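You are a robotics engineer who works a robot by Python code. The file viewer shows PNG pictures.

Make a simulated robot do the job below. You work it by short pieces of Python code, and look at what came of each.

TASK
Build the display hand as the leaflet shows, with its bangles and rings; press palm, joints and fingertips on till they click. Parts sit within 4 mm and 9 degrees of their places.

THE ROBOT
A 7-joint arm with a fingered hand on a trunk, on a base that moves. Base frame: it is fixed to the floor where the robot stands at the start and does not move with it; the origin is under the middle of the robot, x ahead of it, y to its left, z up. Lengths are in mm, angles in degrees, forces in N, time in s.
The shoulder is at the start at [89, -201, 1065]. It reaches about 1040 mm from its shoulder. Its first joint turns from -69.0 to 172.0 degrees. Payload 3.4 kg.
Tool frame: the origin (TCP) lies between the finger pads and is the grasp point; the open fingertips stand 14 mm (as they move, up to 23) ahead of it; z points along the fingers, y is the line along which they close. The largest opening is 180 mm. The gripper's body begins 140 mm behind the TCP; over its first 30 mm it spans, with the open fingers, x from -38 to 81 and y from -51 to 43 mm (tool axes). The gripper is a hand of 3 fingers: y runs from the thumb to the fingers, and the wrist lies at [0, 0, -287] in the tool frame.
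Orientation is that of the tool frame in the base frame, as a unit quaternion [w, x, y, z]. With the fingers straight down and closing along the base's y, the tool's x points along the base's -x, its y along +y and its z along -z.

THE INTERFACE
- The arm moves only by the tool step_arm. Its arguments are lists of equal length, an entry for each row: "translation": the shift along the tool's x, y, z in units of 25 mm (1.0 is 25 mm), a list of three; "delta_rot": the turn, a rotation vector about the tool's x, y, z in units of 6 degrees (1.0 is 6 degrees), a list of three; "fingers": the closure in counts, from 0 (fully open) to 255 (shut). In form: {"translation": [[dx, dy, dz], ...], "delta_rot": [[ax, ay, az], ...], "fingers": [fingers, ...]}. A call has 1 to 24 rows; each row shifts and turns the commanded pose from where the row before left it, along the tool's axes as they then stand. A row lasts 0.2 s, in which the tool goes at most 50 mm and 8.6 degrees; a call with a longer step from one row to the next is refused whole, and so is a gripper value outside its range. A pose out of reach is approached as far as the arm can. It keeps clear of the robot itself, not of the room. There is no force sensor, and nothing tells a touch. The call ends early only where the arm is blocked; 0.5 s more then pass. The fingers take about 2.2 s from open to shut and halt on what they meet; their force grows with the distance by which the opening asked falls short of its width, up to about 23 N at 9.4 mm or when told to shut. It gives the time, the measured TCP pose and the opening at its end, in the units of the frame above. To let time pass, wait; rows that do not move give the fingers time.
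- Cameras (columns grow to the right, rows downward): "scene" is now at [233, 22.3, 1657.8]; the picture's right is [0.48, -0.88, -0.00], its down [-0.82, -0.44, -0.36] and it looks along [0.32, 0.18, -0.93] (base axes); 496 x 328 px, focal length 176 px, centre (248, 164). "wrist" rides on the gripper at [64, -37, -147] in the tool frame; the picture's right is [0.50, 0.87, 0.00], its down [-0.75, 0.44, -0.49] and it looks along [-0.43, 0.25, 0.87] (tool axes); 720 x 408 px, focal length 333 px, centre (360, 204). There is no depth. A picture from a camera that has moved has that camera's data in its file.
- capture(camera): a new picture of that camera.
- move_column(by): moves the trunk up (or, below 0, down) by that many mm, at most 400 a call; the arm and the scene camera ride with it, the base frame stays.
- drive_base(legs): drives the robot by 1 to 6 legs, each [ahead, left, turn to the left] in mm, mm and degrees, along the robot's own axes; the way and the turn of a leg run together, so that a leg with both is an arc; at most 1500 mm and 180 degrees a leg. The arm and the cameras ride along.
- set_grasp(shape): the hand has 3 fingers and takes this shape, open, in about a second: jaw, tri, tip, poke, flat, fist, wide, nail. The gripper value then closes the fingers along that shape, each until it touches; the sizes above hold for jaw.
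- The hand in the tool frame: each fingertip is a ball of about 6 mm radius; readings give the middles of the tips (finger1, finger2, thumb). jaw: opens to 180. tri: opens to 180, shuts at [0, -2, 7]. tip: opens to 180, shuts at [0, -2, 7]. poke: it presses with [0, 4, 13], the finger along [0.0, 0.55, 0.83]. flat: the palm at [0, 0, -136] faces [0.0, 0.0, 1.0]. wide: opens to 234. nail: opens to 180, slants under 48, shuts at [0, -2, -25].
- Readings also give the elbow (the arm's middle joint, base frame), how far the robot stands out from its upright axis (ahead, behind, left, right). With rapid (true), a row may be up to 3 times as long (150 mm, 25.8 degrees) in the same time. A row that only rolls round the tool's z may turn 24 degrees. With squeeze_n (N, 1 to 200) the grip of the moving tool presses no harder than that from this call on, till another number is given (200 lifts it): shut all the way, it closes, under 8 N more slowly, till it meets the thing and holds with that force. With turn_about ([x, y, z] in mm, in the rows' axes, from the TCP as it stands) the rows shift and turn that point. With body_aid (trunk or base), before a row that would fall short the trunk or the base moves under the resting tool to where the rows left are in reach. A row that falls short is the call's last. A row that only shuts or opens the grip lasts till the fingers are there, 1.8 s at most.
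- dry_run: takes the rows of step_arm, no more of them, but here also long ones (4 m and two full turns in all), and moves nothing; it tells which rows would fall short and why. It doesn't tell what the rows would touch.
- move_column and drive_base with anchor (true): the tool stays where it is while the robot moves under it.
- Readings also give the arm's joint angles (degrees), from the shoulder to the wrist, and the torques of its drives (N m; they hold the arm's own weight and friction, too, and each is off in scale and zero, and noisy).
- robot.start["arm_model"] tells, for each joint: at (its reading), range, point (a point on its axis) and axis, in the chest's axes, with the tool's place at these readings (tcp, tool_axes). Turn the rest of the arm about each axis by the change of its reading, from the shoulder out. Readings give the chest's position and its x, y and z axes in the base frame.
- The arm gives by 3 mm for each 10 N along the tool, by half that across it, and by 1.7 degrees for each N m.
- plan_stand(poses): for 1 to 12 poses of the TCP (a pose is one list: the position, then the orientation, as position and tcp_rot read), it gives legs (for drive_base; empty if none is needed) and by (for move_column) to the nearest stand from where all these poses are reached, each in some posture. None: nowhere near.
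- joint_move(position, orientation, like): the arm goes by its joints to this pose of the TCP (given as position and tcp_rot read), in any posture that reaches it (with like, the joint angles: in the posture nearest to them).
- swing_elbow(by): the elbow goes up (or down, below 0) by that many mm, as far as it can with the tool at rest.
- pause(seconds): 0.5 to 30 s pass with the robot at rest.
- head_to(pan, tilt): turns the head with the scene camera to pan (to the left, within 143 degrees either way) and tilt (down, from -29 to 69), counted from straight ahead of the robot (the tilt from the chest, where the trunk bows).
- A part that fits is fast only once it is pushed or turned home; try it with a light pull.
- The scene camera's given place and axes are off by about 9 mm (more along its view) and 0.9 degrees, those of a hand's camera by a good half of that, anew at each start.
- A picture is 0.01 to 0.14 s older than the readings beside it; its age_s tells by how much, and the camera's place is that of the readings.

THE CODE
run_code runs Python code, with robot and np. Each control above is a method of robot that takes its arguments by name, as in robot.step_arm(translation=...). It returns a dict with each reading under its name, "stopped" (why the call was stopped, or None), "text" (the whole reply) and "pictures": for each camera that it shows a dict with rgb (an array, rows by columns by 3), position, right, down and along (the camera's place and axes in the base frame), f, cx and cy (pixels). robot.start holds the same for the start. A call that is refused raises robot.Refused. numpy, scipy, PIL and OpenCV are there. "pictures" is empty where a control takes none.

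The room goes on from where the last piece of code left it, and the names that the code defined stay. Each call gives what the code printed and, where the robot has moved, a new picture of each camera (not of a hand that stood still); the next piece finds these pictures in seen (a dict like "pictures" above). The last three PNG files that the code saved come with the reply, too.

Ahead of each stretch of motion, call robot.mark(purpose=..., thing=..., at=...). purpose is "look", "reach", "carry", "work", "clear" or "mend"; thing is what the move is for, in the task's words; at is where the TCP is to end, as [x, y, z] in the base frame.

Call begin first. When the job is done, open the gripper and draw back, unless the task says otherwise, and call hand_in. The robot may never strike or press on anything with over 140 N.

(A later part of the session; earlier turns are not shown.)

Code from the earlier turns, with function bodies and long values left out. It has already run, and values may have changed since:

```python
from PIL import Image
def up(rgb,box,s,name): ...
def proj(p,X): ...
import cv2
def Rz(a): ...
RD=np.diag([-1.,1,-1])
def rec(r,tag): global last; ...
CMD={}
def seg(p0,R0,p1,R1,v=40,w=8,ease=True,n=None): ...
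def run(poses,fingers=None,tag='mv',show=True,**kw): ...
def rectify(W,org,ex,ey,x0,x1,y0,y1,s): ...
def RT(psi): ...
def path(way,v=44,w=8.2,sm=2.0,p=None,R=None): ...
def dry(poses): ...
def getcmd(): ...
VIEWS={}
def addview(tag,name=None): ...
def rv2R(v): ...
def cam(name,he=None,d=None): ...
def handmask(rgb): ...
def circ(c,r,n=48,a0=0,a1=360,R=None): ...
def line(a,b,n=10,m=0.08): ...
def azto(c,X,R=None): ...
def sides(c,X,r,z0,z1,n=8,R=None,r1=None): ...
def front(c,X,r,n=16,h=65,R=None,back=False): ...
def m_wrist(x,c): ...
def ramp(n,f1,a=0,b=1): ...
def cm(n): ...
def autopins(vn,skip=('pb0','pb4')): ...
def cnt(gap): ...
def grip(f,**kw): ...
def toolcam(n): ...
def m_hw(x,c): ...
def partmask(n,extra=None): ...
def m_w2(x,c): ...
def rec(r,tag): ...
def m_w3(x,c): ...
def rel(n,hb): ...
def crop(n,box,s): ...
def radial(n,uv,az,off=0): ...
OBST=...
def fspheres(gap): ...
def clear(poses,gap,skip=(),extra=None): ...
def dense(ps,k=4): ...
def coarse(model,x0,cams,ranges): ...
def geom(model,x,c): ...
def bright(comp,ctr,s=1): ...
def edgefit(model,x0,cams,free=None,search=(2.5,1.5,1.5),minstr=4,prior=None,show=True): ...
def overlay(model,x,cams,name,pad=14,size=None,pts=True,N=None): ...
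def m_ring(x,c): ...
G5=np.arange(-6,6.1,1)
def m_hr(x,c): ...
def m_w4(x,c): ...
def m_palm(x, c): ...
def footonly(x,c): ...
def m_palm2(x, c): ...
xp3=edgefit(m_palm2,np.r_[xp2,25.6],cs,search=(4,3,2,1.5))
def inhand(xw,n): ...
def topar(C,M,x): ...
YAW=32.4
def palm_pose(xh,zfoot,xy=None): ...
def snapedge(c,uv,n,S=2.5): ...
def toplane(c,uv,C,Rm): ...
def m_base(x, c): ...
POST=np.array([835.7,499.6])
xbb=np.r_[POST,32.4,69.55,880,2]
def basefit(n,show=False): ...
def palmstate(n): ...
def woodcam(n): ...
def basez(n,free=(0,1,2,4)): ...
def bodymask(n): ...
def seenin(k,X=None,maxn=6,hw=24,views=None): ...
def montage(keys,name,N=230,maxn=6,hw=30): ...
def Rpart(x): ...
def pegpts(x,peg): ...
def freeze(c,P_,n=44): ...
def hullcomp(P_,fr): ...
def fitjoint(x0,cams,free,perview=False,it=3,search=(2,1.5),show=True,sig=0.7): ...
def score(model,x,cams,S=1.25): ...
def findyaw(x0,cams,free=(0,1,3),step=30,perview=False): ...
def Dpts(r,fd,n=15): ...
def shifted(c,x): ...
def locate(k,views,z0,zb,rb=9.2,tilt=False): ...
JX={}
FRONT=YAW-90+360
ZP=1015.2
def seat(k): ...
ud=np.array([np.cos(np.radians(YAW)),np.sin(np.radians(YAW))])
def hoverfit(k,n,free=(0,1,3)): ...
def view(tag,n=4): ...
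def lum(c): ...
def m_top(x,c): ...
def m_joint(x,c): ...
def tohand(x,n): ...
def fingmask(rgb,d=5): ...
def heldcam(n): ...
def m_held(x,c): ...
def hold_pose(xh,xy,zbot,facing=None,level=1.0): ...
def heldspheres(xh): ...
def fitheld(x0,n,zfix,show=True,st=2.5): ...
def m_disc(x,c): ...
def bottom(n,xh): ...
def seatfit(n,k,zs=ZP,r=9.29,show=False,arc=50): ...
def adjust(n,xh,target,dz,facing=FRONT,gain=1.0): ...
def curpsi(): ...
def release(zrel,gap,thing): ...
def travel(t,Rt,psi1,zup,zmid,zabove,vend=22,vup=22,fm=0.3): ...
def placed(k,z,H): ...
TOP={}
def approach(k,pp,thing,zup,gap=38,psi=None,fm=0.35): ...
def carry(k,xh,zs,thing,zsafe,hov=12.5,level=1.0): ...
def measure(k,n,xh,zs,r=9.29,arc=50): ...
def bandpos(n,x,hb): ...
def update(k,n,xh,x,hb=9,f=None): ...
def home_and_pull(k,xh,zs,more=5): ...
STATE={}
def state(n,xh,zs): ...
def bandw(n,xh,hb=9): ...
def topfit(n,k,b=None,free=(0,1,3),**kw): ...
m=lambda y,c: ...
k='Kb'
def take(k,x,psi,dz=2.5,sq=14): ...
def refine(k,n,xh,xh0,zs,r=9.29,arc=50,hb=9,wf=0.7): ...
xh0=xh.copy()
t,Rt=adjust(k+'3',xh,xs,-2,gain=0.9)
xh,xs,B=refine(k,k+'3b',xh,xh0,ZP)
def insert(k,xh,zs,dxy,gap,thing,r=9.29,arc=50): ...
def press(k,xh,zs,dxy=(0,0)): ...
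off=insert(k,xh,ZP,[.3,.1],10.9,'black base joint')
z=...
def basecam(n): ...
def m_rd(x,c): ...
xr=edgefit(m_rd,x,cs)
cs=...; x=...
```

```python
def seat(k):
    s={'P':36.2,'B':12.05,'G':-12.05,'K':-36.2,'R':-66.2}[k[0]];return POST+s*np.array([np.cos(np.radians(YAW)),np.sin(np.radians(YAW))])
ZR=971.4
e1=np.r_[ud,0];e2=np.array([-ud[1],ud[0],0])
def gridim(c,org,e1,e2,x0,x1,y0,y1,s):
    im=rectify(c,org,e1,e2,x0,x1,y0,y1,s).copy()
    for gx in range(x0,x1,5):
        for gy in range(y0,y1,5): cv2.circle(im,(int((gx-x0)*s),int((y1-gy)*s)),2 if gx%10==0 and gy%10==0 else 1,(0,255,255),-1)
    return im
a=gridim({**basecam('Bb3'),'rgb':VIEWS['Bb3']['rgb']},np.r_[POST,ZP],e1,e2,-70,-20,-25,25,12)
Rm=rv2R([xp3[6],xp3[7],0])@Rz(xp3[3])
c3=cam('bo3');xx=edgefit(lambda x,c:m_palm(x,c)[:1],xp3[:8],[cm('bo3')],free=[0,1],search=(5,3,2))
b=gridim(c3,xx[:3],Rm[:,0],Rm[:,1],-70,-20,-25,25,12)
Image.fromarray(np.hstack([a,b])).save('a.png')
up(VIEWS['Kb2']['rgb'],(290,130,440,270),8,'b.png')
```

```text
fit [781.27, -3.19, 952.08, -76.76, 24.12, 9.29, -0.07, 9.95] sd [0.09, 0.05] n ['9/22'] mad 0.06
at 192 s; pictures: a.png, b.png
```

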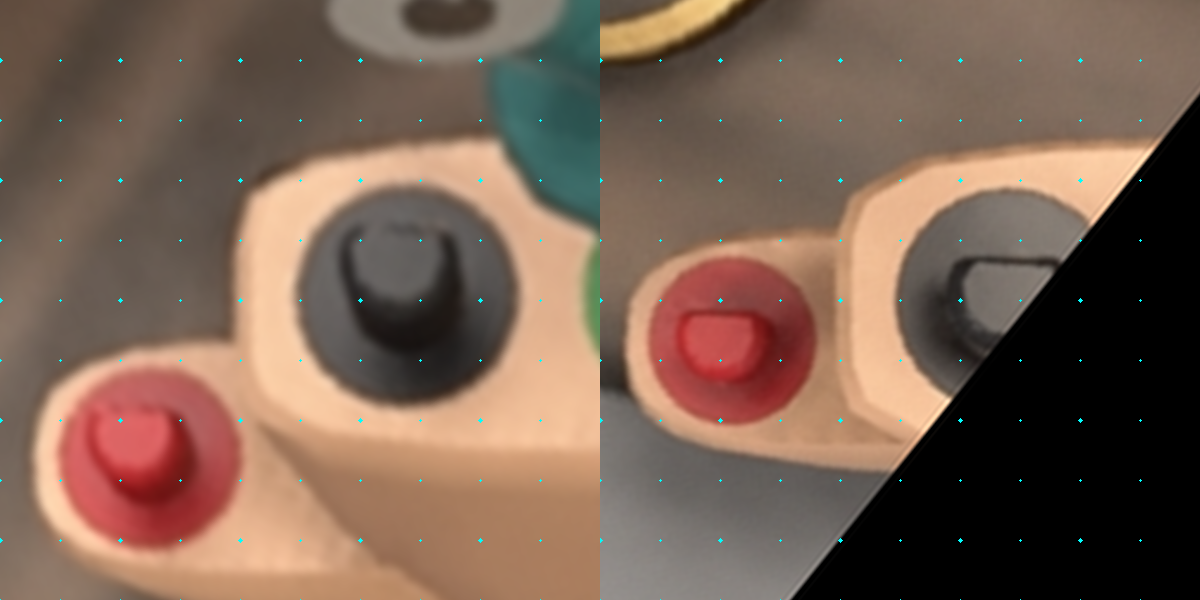

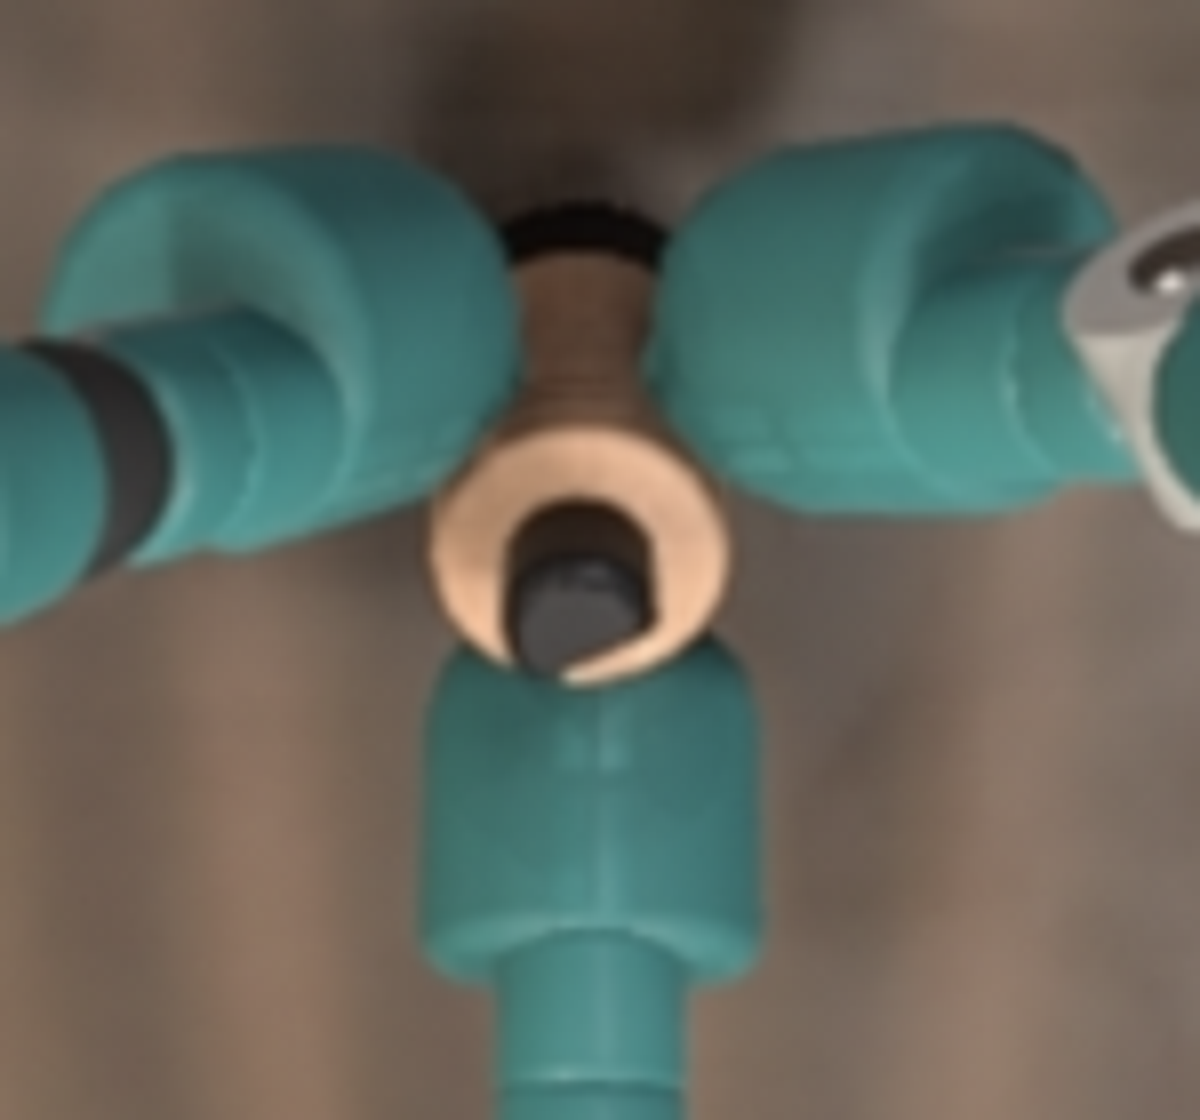

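```python
import inspect
release(z,32,'black base joint'); placed('Kb',ZP,34.6); del OBST['pegK']
k='Rb'; xw_,psi=approach(k,62.4,'red base joint',1090)
print(xw_,psi,last['joint angles'])
```

```text
psi -3.2 15 every row is in reach [((10.7, 0), 'Gb'), ((12.2, 0), 'Kb'), ((21.1, 53), 'Rb')] [((20.1, 0), 'Rt'), ((102.4, 0), 'Bm'), ((109.7, 0), 'Gt')]
t 198.1 pos [552.5, 242.0, 928.6] err [-0.98 -1.69 -1.87] ang [-0.11  0.12 -0.01] gap 36.8 q [55.8, 113.2, -83.1, 123.5, -93.4, 61.8, 152.1] chest [60.5, 402.6, 1317.6]
fit [553.6, 243.68, 898.47, 241.12, -0.21, 0.07, 9.45, 28.82, 4.72, 2.6, 8.7, 0.8] sd [0.06, 0.05, 2.35] n ['95/98'] mad 0.18
prior [553.48 243.69 898.47 236.8 ] err [-0.9  -1.78 -1.19]
[553.6  243.68 898.47 241.12  -0.21   0.07   9.45  28.82   4.72   2.6    8.7    0.8 ] -3.2011253547638603 [55.8, 113.2, -83.1, 123.5, -93.4, 61.8, 152.1]
at 198 s; pictures: scene, wrist, a.png
```

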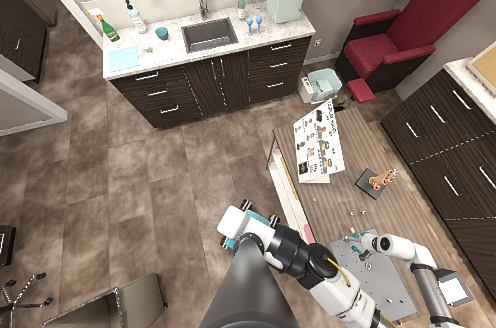

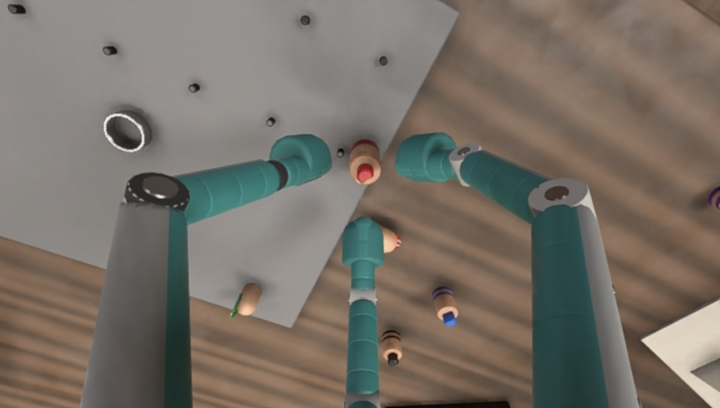

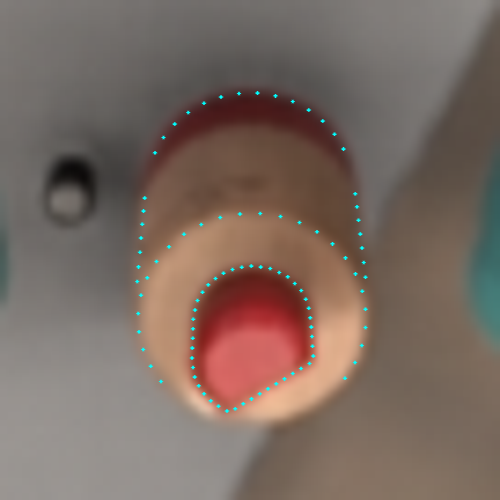

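```python
xw_[3]=239.5
xh=take(k,xw_,psi,dz=2.0);print(xh)
```

```text
t 201.0 pos [555.5, 241.6, 896.7] err [ 1.17 -3.   -0.13] ang [-0.12 -0.11 -0.01] gap 13.1 q [54.0, 110.1, -86.0, 121.3, -96.3, 57.8, 153.5] chest [60.5, 402.6, 1317.6]
tips [[11.1, 7.5, 7.1], [-12.5, 7.6, 6.6], [-0.5, -11.4, 7.3]]
was at [-1.87  1.59]
fit [1.77, 3.13, 1.4, -115.66, -0.85, 0.94, 9.6, 28.82, 4.72, 2.6, 8.7, 0.8] sd [0.06, 0.06, 3.4, 0.63, 0.5, 0.06] n ['86/90'] mad 0.14
facing in hand: expected -117.3 seen -115.7
[   1.77    3.13    1.4  -116.08   -0.85    0.94    9.45   28.82    4.72    2.6     8.7     0.8 ]
at 201 s; pictures: scene, wrist, a.png
```

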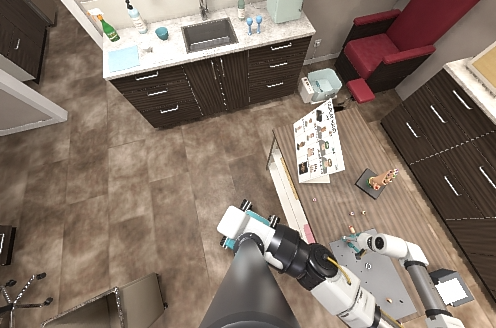

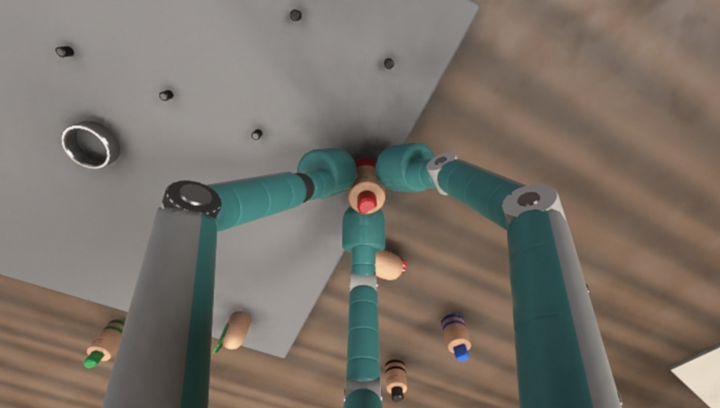

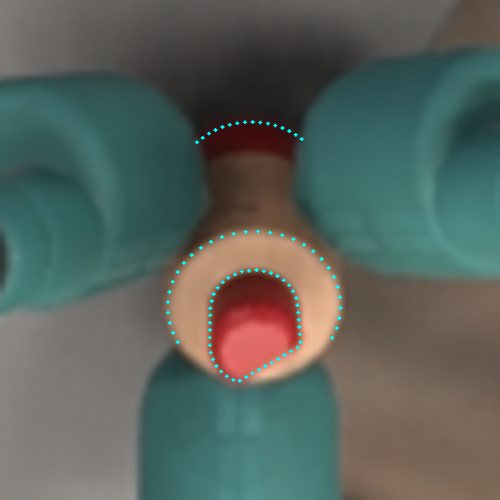

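```python
for n in ['Bb2','Gb2','Kb2','Rb2']:
    kk=n[:2];x=tohand(JX[kk],n);z0=x[2];x[:2]=[0,1.2];x[4:6]=0;x,_=fitheld(x,n,x[2],show=False);print(n,np.round(x[:7],2),VIEWS[n].get('tips'))
print(VIEWS['Rb2'].keys())
t,Rt=hold_pose(xh,seat('R'),ZR+13);print(t,np.round(Rt,3))
print(clear([(t-[0,0,d],Rt) for d in (0,13)],16,skip=['Rb']))
# look at the thumb seat in earlier views
ims=[]
for n in ['Kb3','Gb3','Pb3','pa12']:
    c=cam(n);u,v=proj(c,np.r_[seat('R'),ZR+15]);ims.append(np.array(Image.fromarray(c['rgb']).crop((u-50,v-50,u+50,v+50)).resize((400,400),Image.BICUBIC)))
Image.fromarray(np.hstack(ims)).save('b.png')
```

```text
Bb2 [   0.67    0.37    2.05 -128.35   -1.48    0.06    9.52] [[11.1, 6.8, 7.4], [-11.2, 6.0, 6.7], [0.0, -13.0, 5.8]]
Gb2 [  0.98   2.69   1.57 126.58  -3.15   0.19   9.56] [[11.9, 6.2, 7.3], [-12.0, 8.7, 6.9], [0.1, -11.3, 5.9]]
Kb2 [   3.81    1.69    1.12 -119.61   -1.32    2.43    9.67] [[10.4, 6.1, 6.0], [-12.2, 7.1, 7.2], [0.1, -12.8, 6.2]]
Rb2 [   1.7     3.08    1.57 -115.51   -0.9     0.8     9.6 ] [[11.1, 7.5, 7.1], [-12.5, 7.6, 6.6], [-0.5, -11.4, 7.3]]
dict_keys(['rgb', 'p0', 'R0', 'd', 'tips', 'gap'])
[ 781.54  461.01 1011.75] [[-0.52 -0.85 -0.  ]
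 [-0.85  0.52  0.02]
 [-0.02  0.01 -1.  ]]
[((-4.8, 1), 'palm'), ((2.2, 1), 'Kb'), ((23.9, 1), 'Gb')]
at 201 s; pictures: b.png
```

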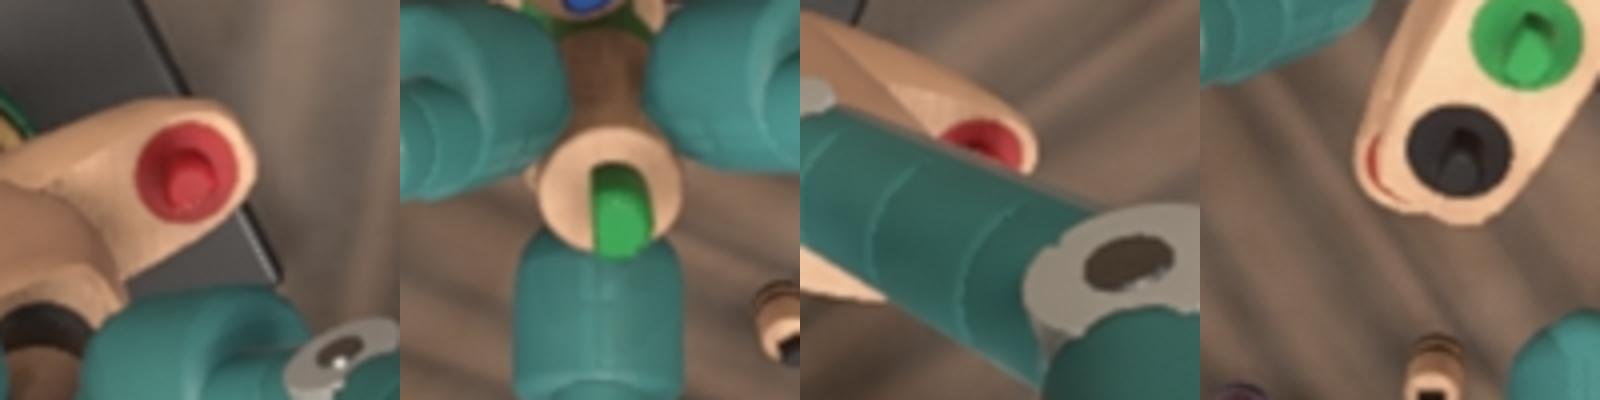

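```python
print(xbb)
ud=np.array([np.cos(np.radians(YAW)),np.sin(np.radians(YAW)),0])
zs=ZR;hov=13
t,Rt=hold_pose(xh,seat(k)-5*ud[:2],zs+hov);M=Rt@RD;pp=(np.degrees(np.arctan2(M[1,0],M[0,0]))+40)%360-40
robot.mark(purpose='carry',thing='red base joint',at=[float(t[0]+5*ud[0]),float(t[1]+5*ud[1]),float(t[2]-hov)])
p=CMD['p'];psi0=curpsi();b=t-35*ud+[0,0,12];a=np.r_[p[:2],p[2]+50]
way=[(a,CMD['R'],22),(np.r_[(a+(b-a)*.45)[:2],b[2]-15],RT(psi0+(pp-psi0)*.55)),(b,Rt),(t+[0,0,3]-8*ud,Rt,14),(t,Rt,7)]
ps=path(way);print(pp,len(ps),dry(ps+[(t-[0,0,22],Rt)]),clear(dense(ps)[4:],16,skip=[k],extra=heldspheres(xh)))
print(clear(dense(ps)[4:-10],16,skip=[k],extra=heldspheres(xh)))
```

```text
[835.7  499.6   32.4   69.55 880.     2.  ]
58.469745956014975 16 every row is in reach [((-0.8, 59), 'palm'), ((6.3, 59), 'Kb'), ((28.0, 59), 'Gb')]
[((9.7, 49), 'palm'), ((16.8, 49), 'Kb'), ((33.5, 0), 'Rt')]
at 201 s; pictures: scene, wrist
```

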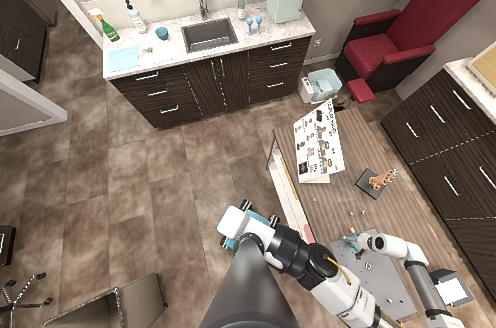

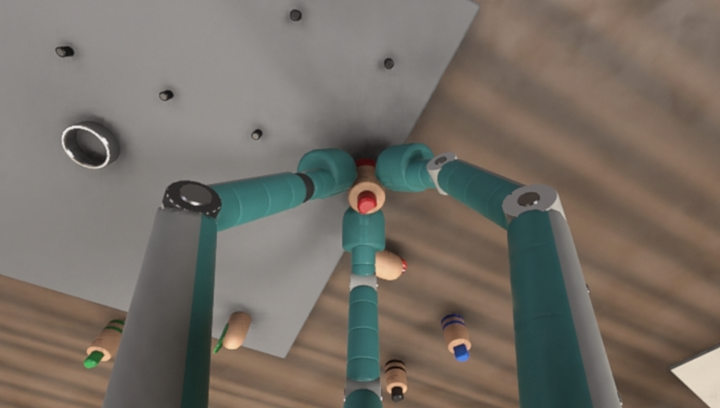

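```python
t,Rt=hold_pose(xh,seat(k)-7*ud[:2],zs+hov,facing=FRONT+2)
b=t-35*ud+[0,0,12];pp+=2
way=[(a,CMD['R'],22),(np.r_[(a+(b-a)*.45)[:2],b[2]-15],RT(psi0+(pp-psi0)*.55)),(b,Rt),(t+[0,0,3]-8*ud,Rt,14),(t,Rt,7)]
ps=path(way);print(clear(dense(ps)[4:],16,skip=[k],extra=heldspheres(xh)))
r=run(ps);view(k+'3');measure(k,k+'3',xh,zs);up(VIEWS[k+'3']['rgb'],(270,100,470,300),4,'a.png')
```

```text
[((1.6, 59), 'palm'), ((8.7, 59), 'Kb'), ((30.9, 59), 'Gb')]
t 205.1 pos [774.7, 455.4, 1012.1] err [-1.03 -1.93  0.35] ang [-0.01 -0.1   0.04] gap 13.3 q [69.5, 70.3, -63.3, 76.9, -97.8, 94.2, 81.0] chest [62.1, 403.6, 1318.6]
in hand d [ 0.52  0.51  0.    1.96 -1.47 -0.25] | seat [778.99 466.55 967.95] by base [781.76 466.26] | bottom [772.89 459.56 984.39] facing 304.5 tilt [-0.03  0.04] | offset [6.09 6.99] [8.87 6.7 ] gap 16.4 err [-1.01 -0.79 -0.01]
at 205 s; pictures: scene, wrist, b.png, a.png
```

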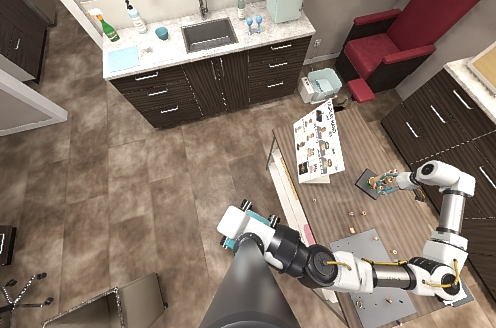

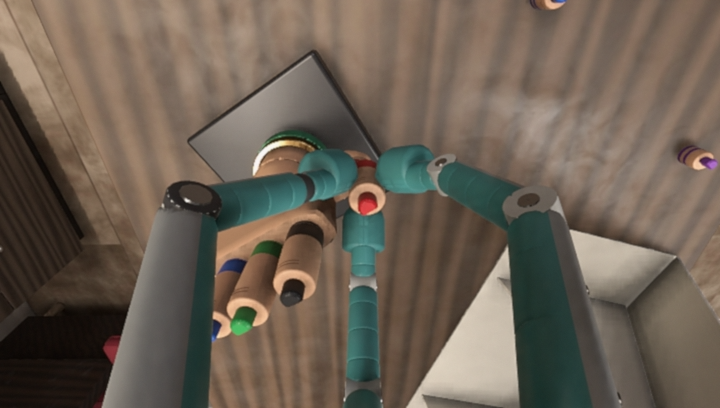

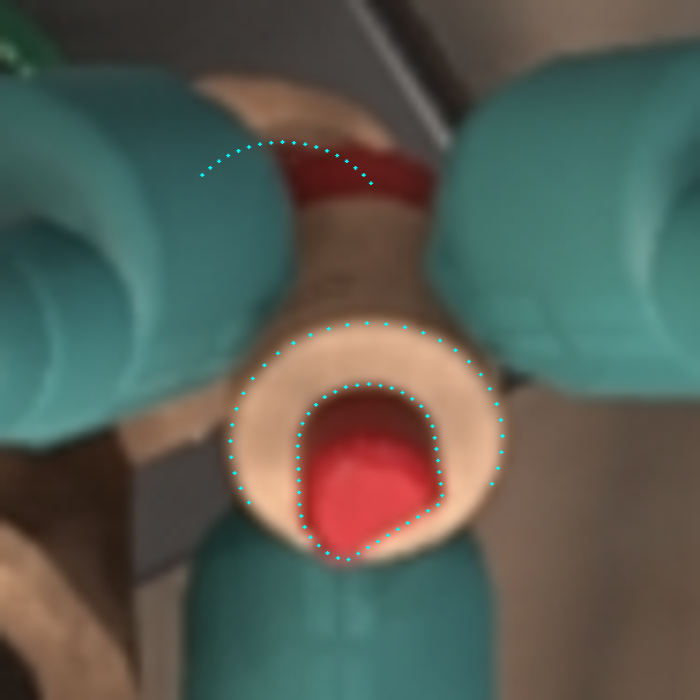

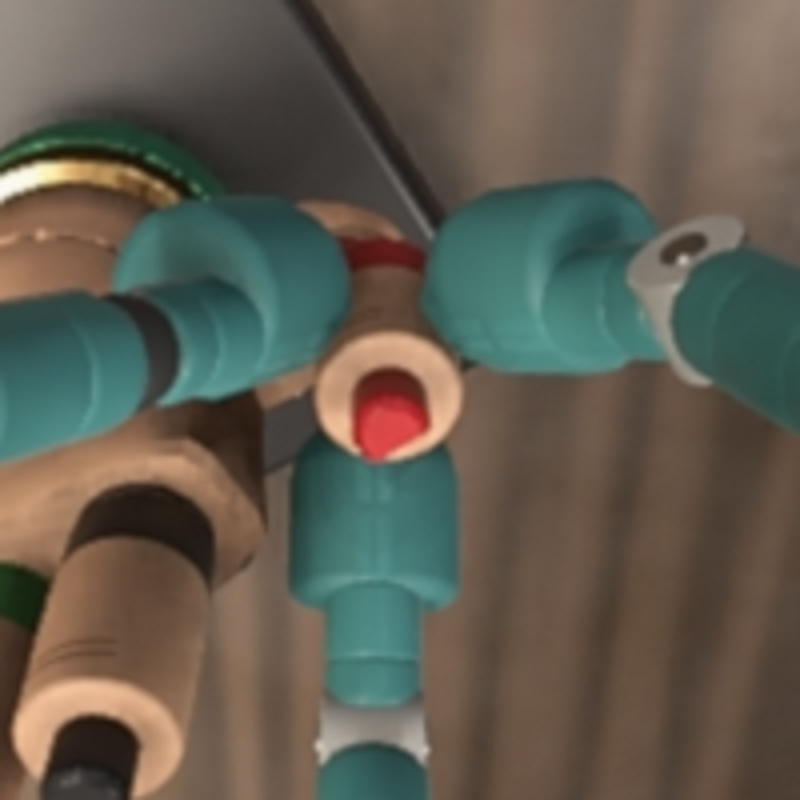

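```python
n='Rb3';b=basez(n);b2=basez(n,free=(0,1));b3=basez(n,free=(0,1,2));print(b,b2,b3)
c=cm(n);i1=overlay(m_base,b,[c],None,N=700);i2=overlay(m_base,b2,[c],None,N=700);Image.fromarray(np.hstack([i1,i2])).save('a.png')
md=lambda x,c:[circ(x[:3],x[3],40)]
ims=[]
for n in ['Kb3','Kb3b','Kb4','Kb7']:
    c=basecam(n);cc={**c,'rgb':c['col']}
    x=edgefit(md,np.r_[seat('R'),ZR,9.3],[cc],free=[0,1,3]);ims.append(overlay(md,x,[cc],None,N=375))
Image.fromarray(np.hstack(ims)).save('b.png');print(seat('R'))
```

```text
[837.66 501.73  32.51  69.55 876.55   2.  ] [837.56 501.65  32.4   69.55 877.     2.  ] [837.52 501.64  32.5   69.55 877.     2.  ]
fit [779.83, 464.11, 971.4, 9.29] sd [0.07, 0.07, 0.05] n ['40/40'] mad 0.04
fit [779.72, 464.12, 971.4, 9.26] sd [0.07, 0.07, 0.05] n ['40/40'] mad 0.06
fit [779.93, 464.21, 971.4, 9.29] sd [0.07, 0.07, 0.05] n ['40/40'] mad 0.05
fit [779.7, 464.19, 971.4, 9.3] sd [0.07, 0.07, 0.05] n ['40/40'] mad 0.06
[779.81 464.13]
at 205 s; pictures: a.png, b.png
```

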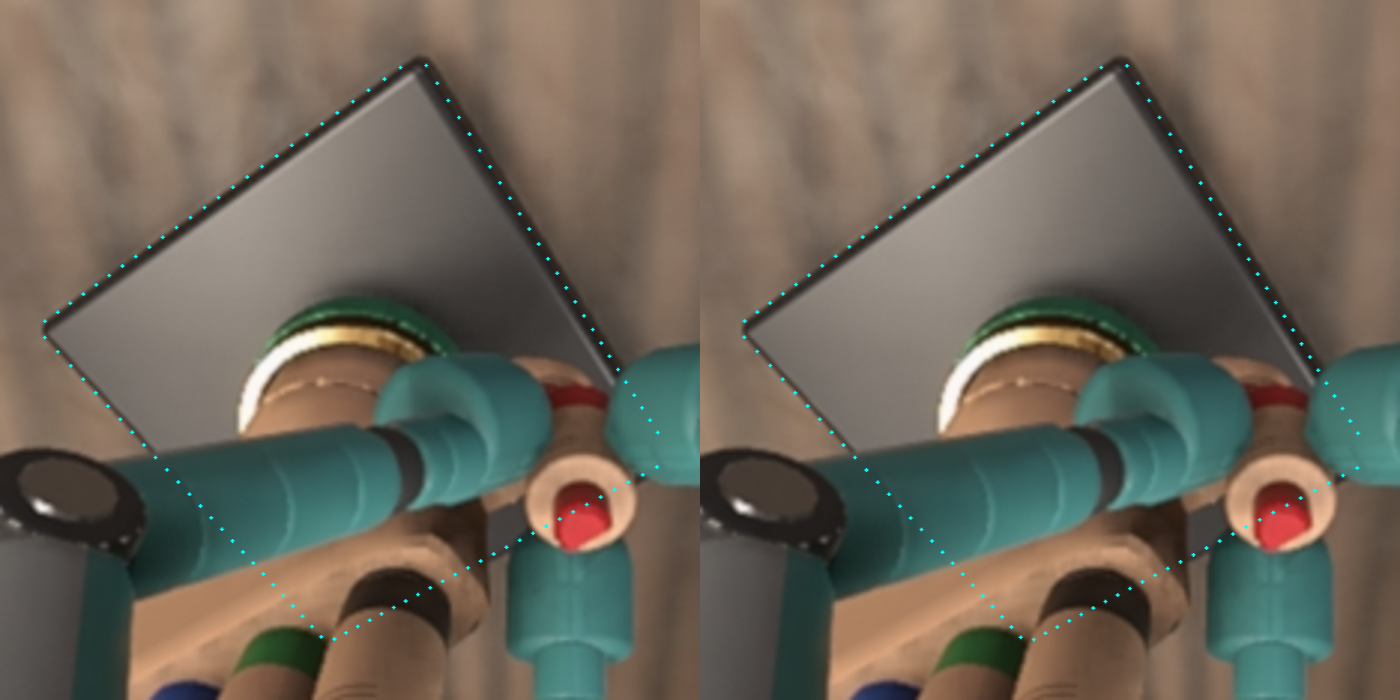

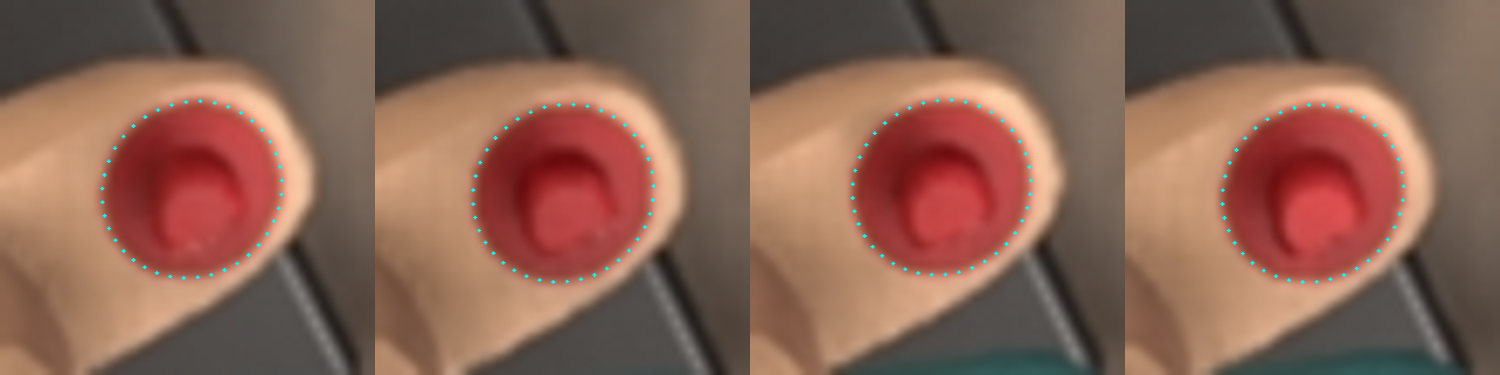

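```python
for n in ['Pb3','Bb3','Gb3','Gb3b','Kb3','Kb3b','Kb4','Rb3']:print(n,basez(n)-xbb)
n='Rb3';ims=[]
for kk in ['Kb','Gb']:
    x,b=topfit(n,kk,b=xbb);print(kk,x[:4],x[:2]-seat(kk));c=cm(n);c={**c,'nobody':1,'fr':freeze(c,pegpts(x,x[8:12]))};ims.append(overlay(m_joint,x,[c],None,N=500))
Image.fromarray(np.hstack(ims)).save('a.png')
print(cam(n)['position'],VIEWS[n]['d'],VIEWS[n]['p0'],CMD['p'])
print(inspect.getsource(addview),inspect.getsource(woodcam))
```

```text
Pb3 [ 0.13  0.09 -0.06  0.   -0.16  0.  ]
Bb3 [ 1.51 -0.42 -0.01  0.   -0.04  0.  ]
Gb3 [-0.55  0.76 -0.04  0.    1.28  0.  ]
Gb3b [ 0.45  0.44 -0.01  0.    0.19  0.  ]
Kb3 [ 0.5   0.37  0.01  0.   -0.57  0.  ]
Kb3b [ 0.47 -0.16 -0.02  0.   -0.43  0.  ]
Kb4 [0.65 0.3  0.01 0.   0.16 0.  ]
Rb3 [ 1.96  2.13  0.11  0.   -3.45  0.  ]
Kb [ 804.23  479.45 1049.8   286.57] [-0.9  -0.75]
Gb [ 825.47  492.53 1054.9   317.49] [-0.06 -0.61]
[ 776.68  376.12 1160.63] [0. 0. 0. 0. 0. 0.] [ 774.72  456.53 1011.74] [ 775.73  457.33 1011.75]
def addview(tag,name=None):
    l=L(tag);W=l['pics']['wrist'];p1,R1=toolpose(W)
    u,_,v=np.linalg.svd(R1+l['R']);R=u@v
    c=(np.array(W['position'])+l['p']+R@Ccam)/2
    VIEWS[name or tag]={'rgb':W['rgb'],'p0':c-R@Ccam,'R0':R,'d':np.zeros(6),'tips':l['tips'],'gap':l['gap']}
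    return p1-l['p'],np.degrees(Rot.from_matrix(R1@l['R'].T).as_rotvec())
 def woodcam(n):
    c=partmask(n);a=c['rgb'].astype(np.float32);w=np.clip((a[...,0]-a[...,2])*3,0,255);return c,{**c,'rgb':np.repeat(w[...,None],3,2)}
at 205 s; pictures: a.png
```

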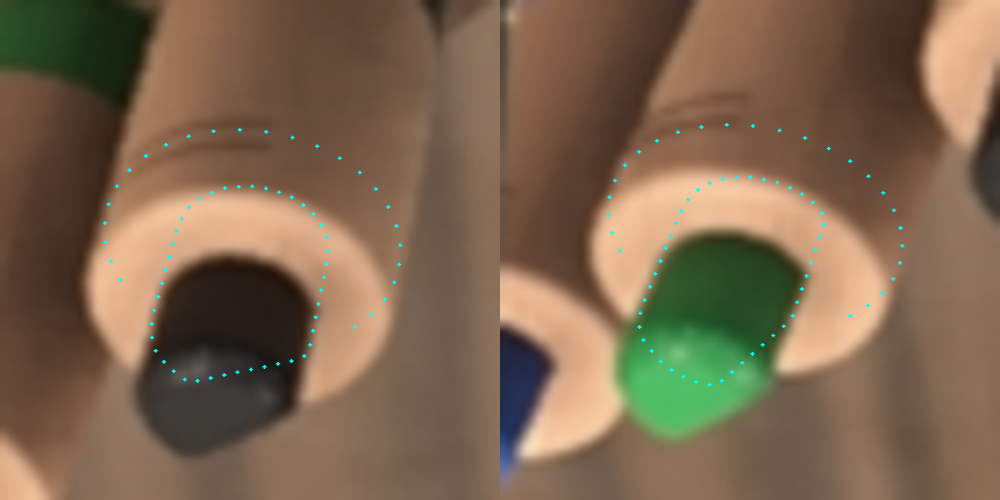

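```python
n='Rb3';c=cm(n)
def mk(kk,x):
    return lambda y,c:[circ(np.r_[x[:2],x[2]],9.2,24),front(c,np.r_[seat(kk),ZP],9.45,12,70),front(c,np.r_[seat(kk),ZP+9],9.45,12,70)]
m=lambda y,c:sum([mk(kk,np.r_[seat(kk),TOP[kk]])(y,c) for kk in['Kb','Gb','Bb']],[])
overlay(m,None,[c],'a.png',N=900,pad=25)
cc=lum(c);res={}
for kk in['Kb','Gb']:
    x=JX[kk].copy();x[:3]=np.r_[seat(kk),TOP[kk]+4];x[3]=FRONT;x[4:6]=0
    x=coarse(m_top,x,[cc],{0:np.arange(-3,3.1,.6),1:np.arange(-3,3.1,.6)})
    x,cs=fitjoint(x,[{**cc,'nobody':1}],[0,1,2,3]);res[kk]=x;print(x[:2]-seat(kk),x[2]-TOP[kk])
overlay(m_joint,x,[{**cs[0],'rgb':c['rgb']}],'b.png',N=500)
```

```text
fit [804.48, 480.73, 1054.05, 301.6, 0.0, 0.0, 9.45, 34.41, 4.72, 2.6, 8.7, 0.8] sd [0.17, 0.6, 0.58, 3.1] n ['69/70'] mad 0.31
[-0.65  0.52] 4.249044604068331
fit [825.45, 492.03, 1059.43, 311.07, 0.0, 0.0, 9.45, 39.76, 4.72, 2.6, 8.7, 0.8] sd [0.28, 0.66, 0.57, 2.42] n ['67/70'] mad 0.27
[-0.08 -1.12] 4.530202610965034
at 205 s; pictures: a.png, b.png
```

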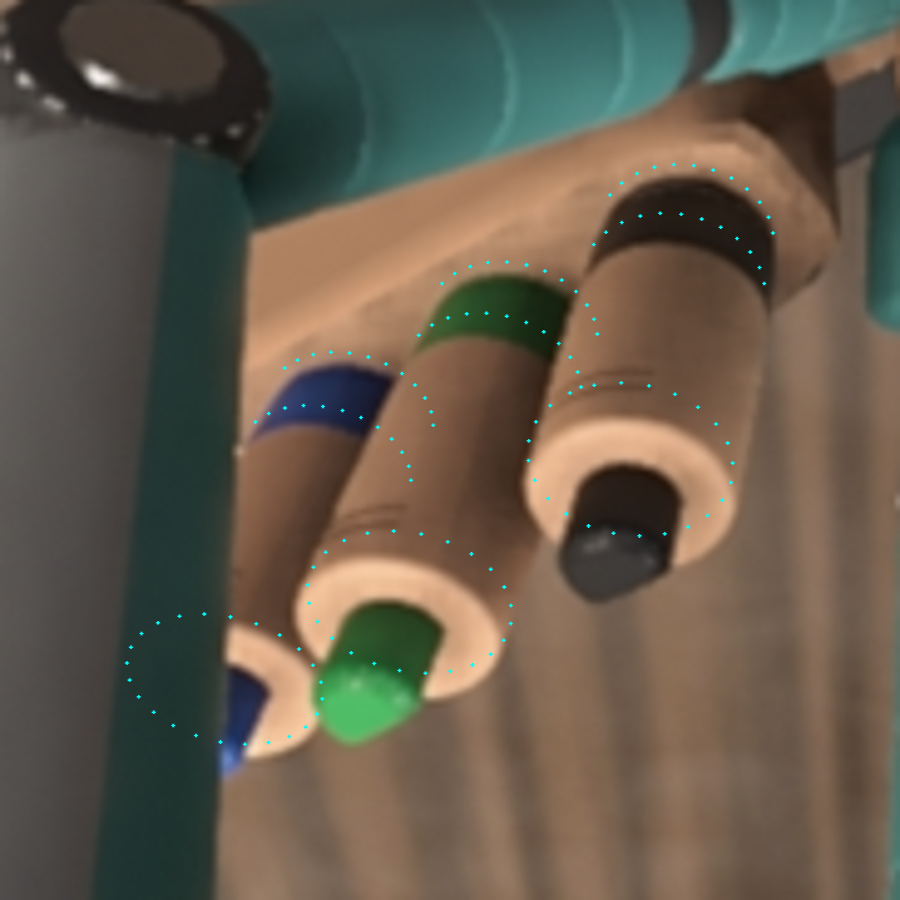

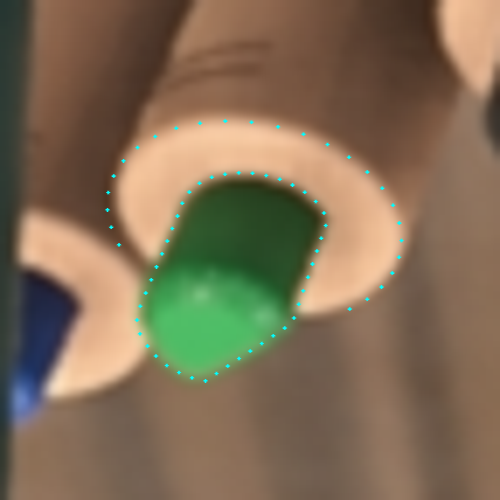

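```python
view('Rb3x',n=12)
c=cam('Rb3x');ims=[]
for kk in['Bb','Gb','Kb']:
    az,D=azto(c,np.r_[seat(kk),ZP]);e=np.array([np.cos(np.radians(az)),np.sin(np.radians(az)),0])
    # unwrap cylinder surface: angle x height
    A,Z=np.meshgrid(np.radians(az+np.linspace(-70,70,280)),np.arange(1065,1005,-.1))
    X=np.stack([seat(kk)[0]+9.45*np.cos(A),seat(kk)[1]+9.45*np.sin(A),Z],-1)
    uv=proj(c,X.reshape(-1,3)).reshape(A.shape+(2,)).astype(np.float32)-.5
    im=cv2.remap(c['rgb'],uv[...,0],uv[...,1],cv2.INTER_LANCZOS4);im=(255*np.clip(im/200,0,1)**.55).astype(np.uint8)
    for zz in range(1010,1065,5):cv2.line(im,(0,int((1065-zz)*10)),(12,int((1065-zz)*10)),(0,255,255));cv2.putText(im,str(zz),(14,int((1065-zz)*10)+4),0,.4,(0,255,255))
    ims.append(im)
Image.fromarray(np.hstack(ims)).resize((1260,900)).save('a.png')
im=crop('Rb3x',(210,210,340,300),9);Image.fromarray((255*np.clip(im/200,0,1)**.55).astype(np.uint8)).save('b.png')
print(bandw('Rb3',xh),bandw('Rb2',xh))
```

```text
9.8 9.33
at 205 s; pictures: a.png, b.png
```

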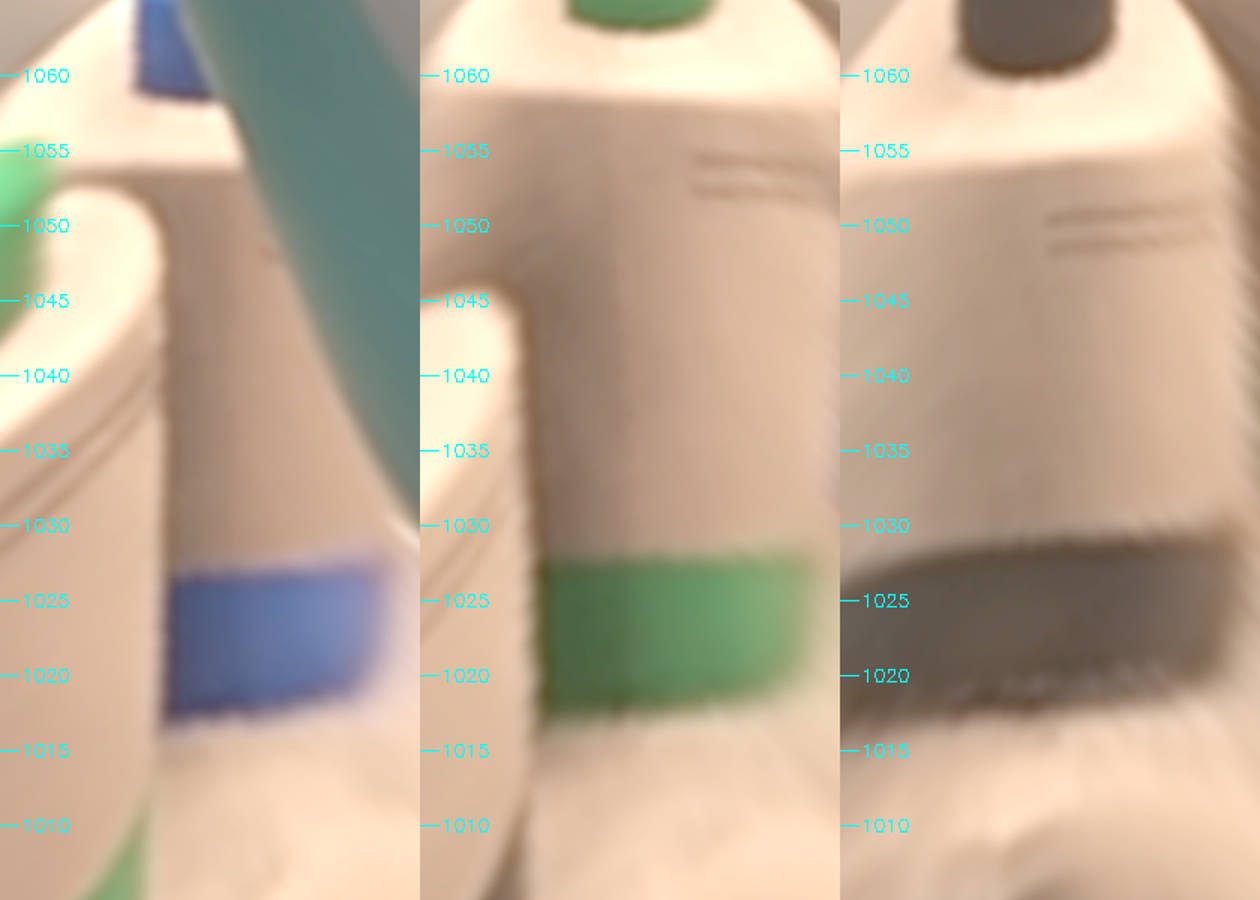

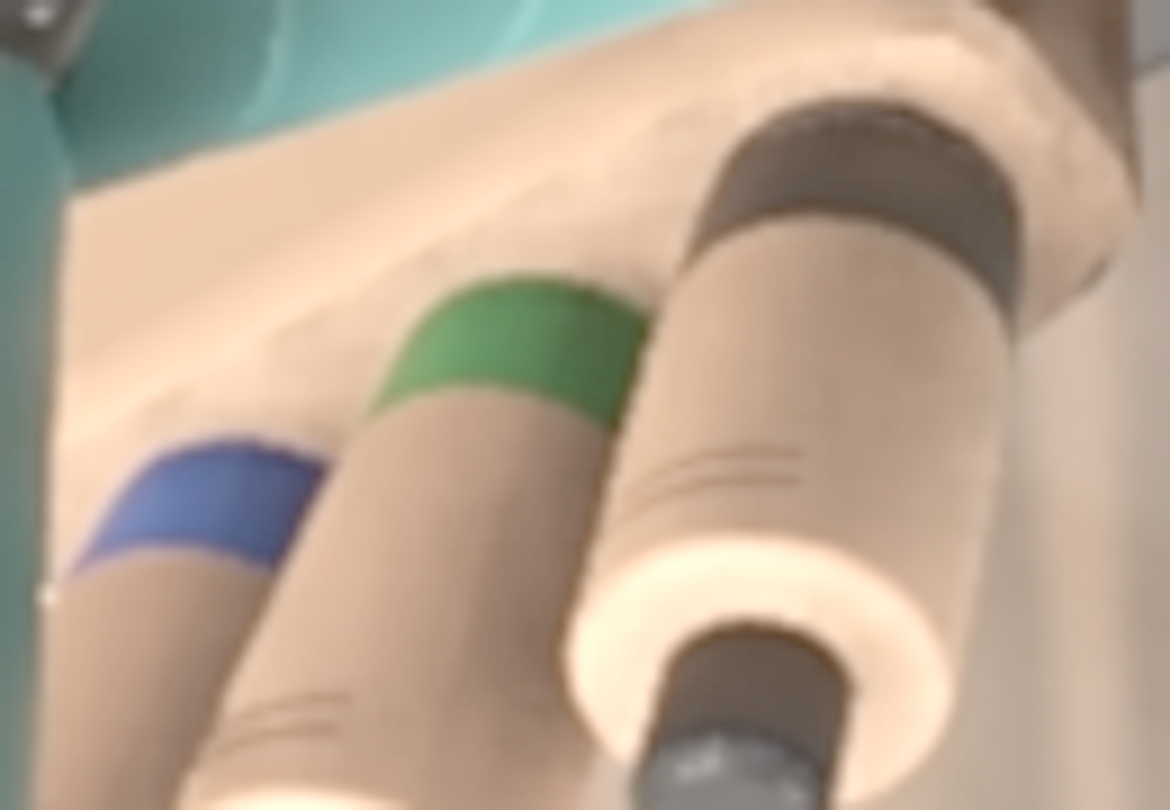

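```python
xh0=xh.copy();n='Rb3'
x,cc=fitheld(xh,n,xh[2],show=False);xh=update(k,n,xh0,x,hb=9.3,f=xh[3]+0.7*(x[3]-xh[3]));print(bottom(n,xh))
t,Rt=adjust(n,xh,[780.4,465.0],-1.5,facing=FRONT+2,gain=0.95);print(t-CMD['p'])
r=run(seg(CMD['p'],CMD['R'],t,Rt,n=3));view('Rb3b');measure(k,'Rb3b',xh,zs);up(VIEWS['Rb3b']['rgb'],(270,100,470,300),4,'a.png')
```

```text
band shift [0.45 0.49] top shift [0.52 0.51] -> [   2.29    3.64    1.4  -114.7    -0.92    1.13]
(array([772.69, 460.16, 984.4 ]), np.float64(305.86278208541165), array([0.  , 0.25]))
[ 7.23  4.42 -1.52]
t 206.1 pos [781.1, 460.9, 1010.8] err [-1.86 -0.85  0.57] ang [ 0.13  0.15 -0.04] gap 12.8 q [69.7, 69.4, -63.2, 75.1, -97.9, 94.0, 81.6] chest [62.1, 403.5, 1318.6]
in hand d [-0.06  0.11  0.    3.05 -1.93 -0.32] | seat [781.36 465.79 967.83] by base [781.52 466.32] | bottom [779.29 465.32 983.35] facing 304.2 tilt [ 0.21 -0.21] | offset [2.07 0.47] [2.23 1.  ] gap 15.5 err [-1.65 -0.34  0.41]
at 206 s; pictures: scene, wrist, b.png, a.png
```

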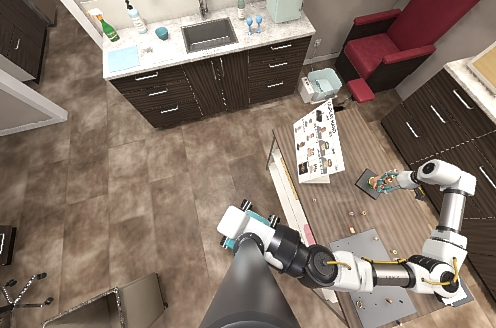

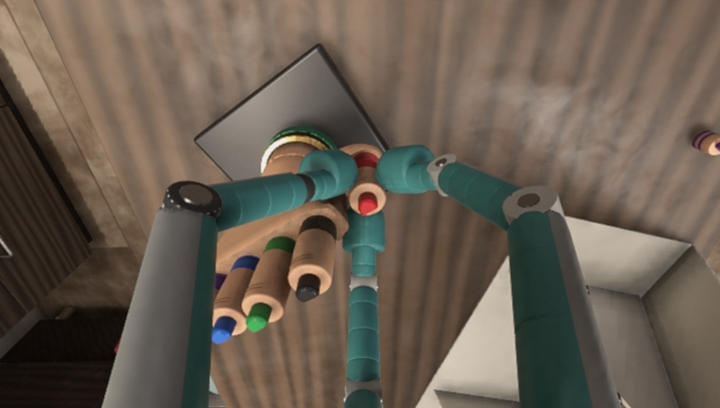

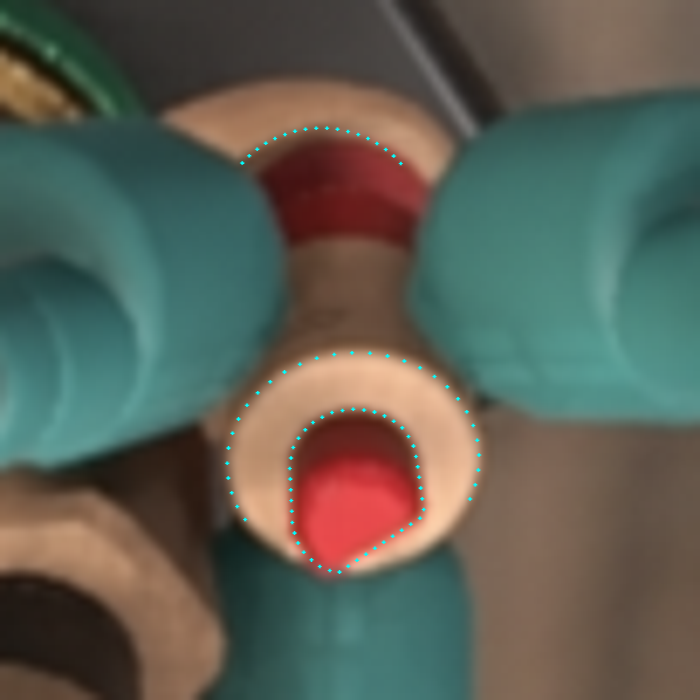

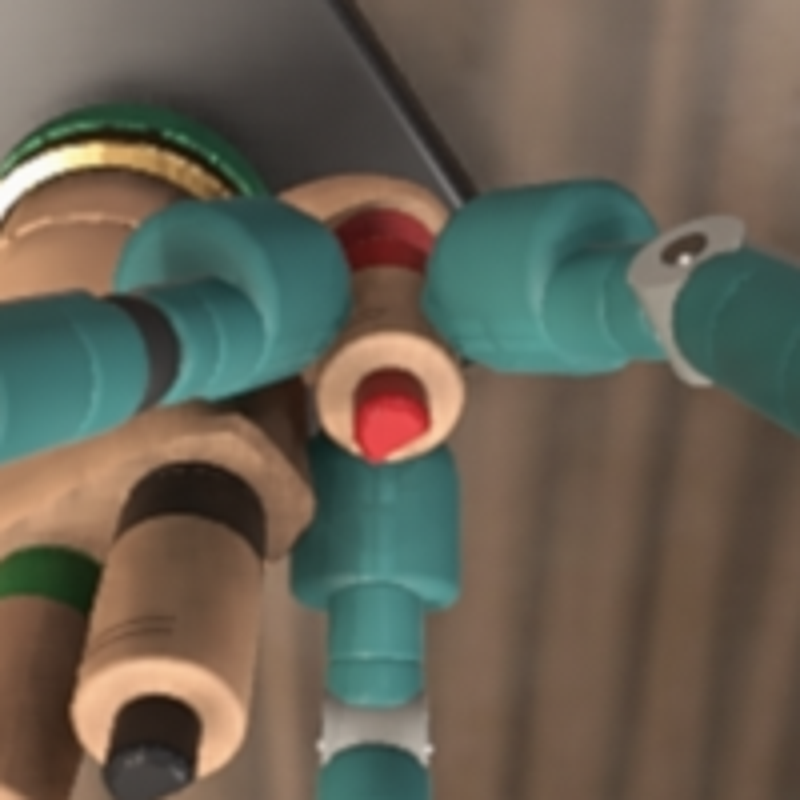

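```python
def redcam(n):
    c=cm(n);a=c['rgb'].astype(np.float32);g=np.clip(a[...,1]*2,0,255);return {**c,'rgb':np.repeat(g[...,None],3,2),'col':c['rgb'],'mask':fingmask(c['rgb'],3)}
def seatR(n,z=ZR,x0=None,arc=52):
    c=redcam(n);m=lambda x,c:[bright(front(c,x[:3],9.29,20,arc),x[:3],-1)]
    x=coarse(m,np.r_[seat('R'),z],[c],{0:np.arange(-3,3.1,.5),1:np.arange(-3,3.1,.5)});x=edgefit(m,x,[c],free=[0,1],search=(1.5,1.25));return x,m,c
n='Rb3b';xs,m,c=seatR(n)
x,cc=fitheld(xh,n,xh[2]);y=update(k,n,xh0,x,hb=9.3,f=xh[3]+0.5*(x[3]-xh[3]));B,f,tl=bottom(n,y);print(xs,B,f,tl,xs-B)
overlay(lambda x,c:m(xs,c)+[front(c,B,9.4,12,35),front(c,B+[0,0,9.3],9.4,12,35)],xs,[{**c,'rgb':c['col']}],'a.png',N=800,pad=10)
print(last['joint torques'],last['fingertips'])
```

```text
fit [779.83, 465.24, 971.4] sd [0.15, 0.09] n ['17/20'] mad 0.09
fit [2.24, 3.75, 1.4, -111.66, -2.86, 0.81, 9.66, 28.82, 4.72, 2.6, 8.7, 0.8] sd [0.05, 0.05, 3.19, 0.59, 0.28, 0.06] n ['87/90'] mad 0.13
band shift [0.45 0.62] top shift [0.46 0.63] -> [   2.24    3.75    1.4  -113.18   -0.88    0.98]
[779.83 465.24 971.4 ] [779.18 465.4  983.35] 305.75159341799866 [ 0.17 -0.35] [  0.65  -0.16 -11.95]
[16.04, 9.49, 11.07, 0.41, 0.99, -0.08, 0.14] [[10.3, 7.1, 7.3], [-12.5, 7.6, 6.6], [0.0, -10.5, 7.2]]
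at 206 s; pictures: a.png
```

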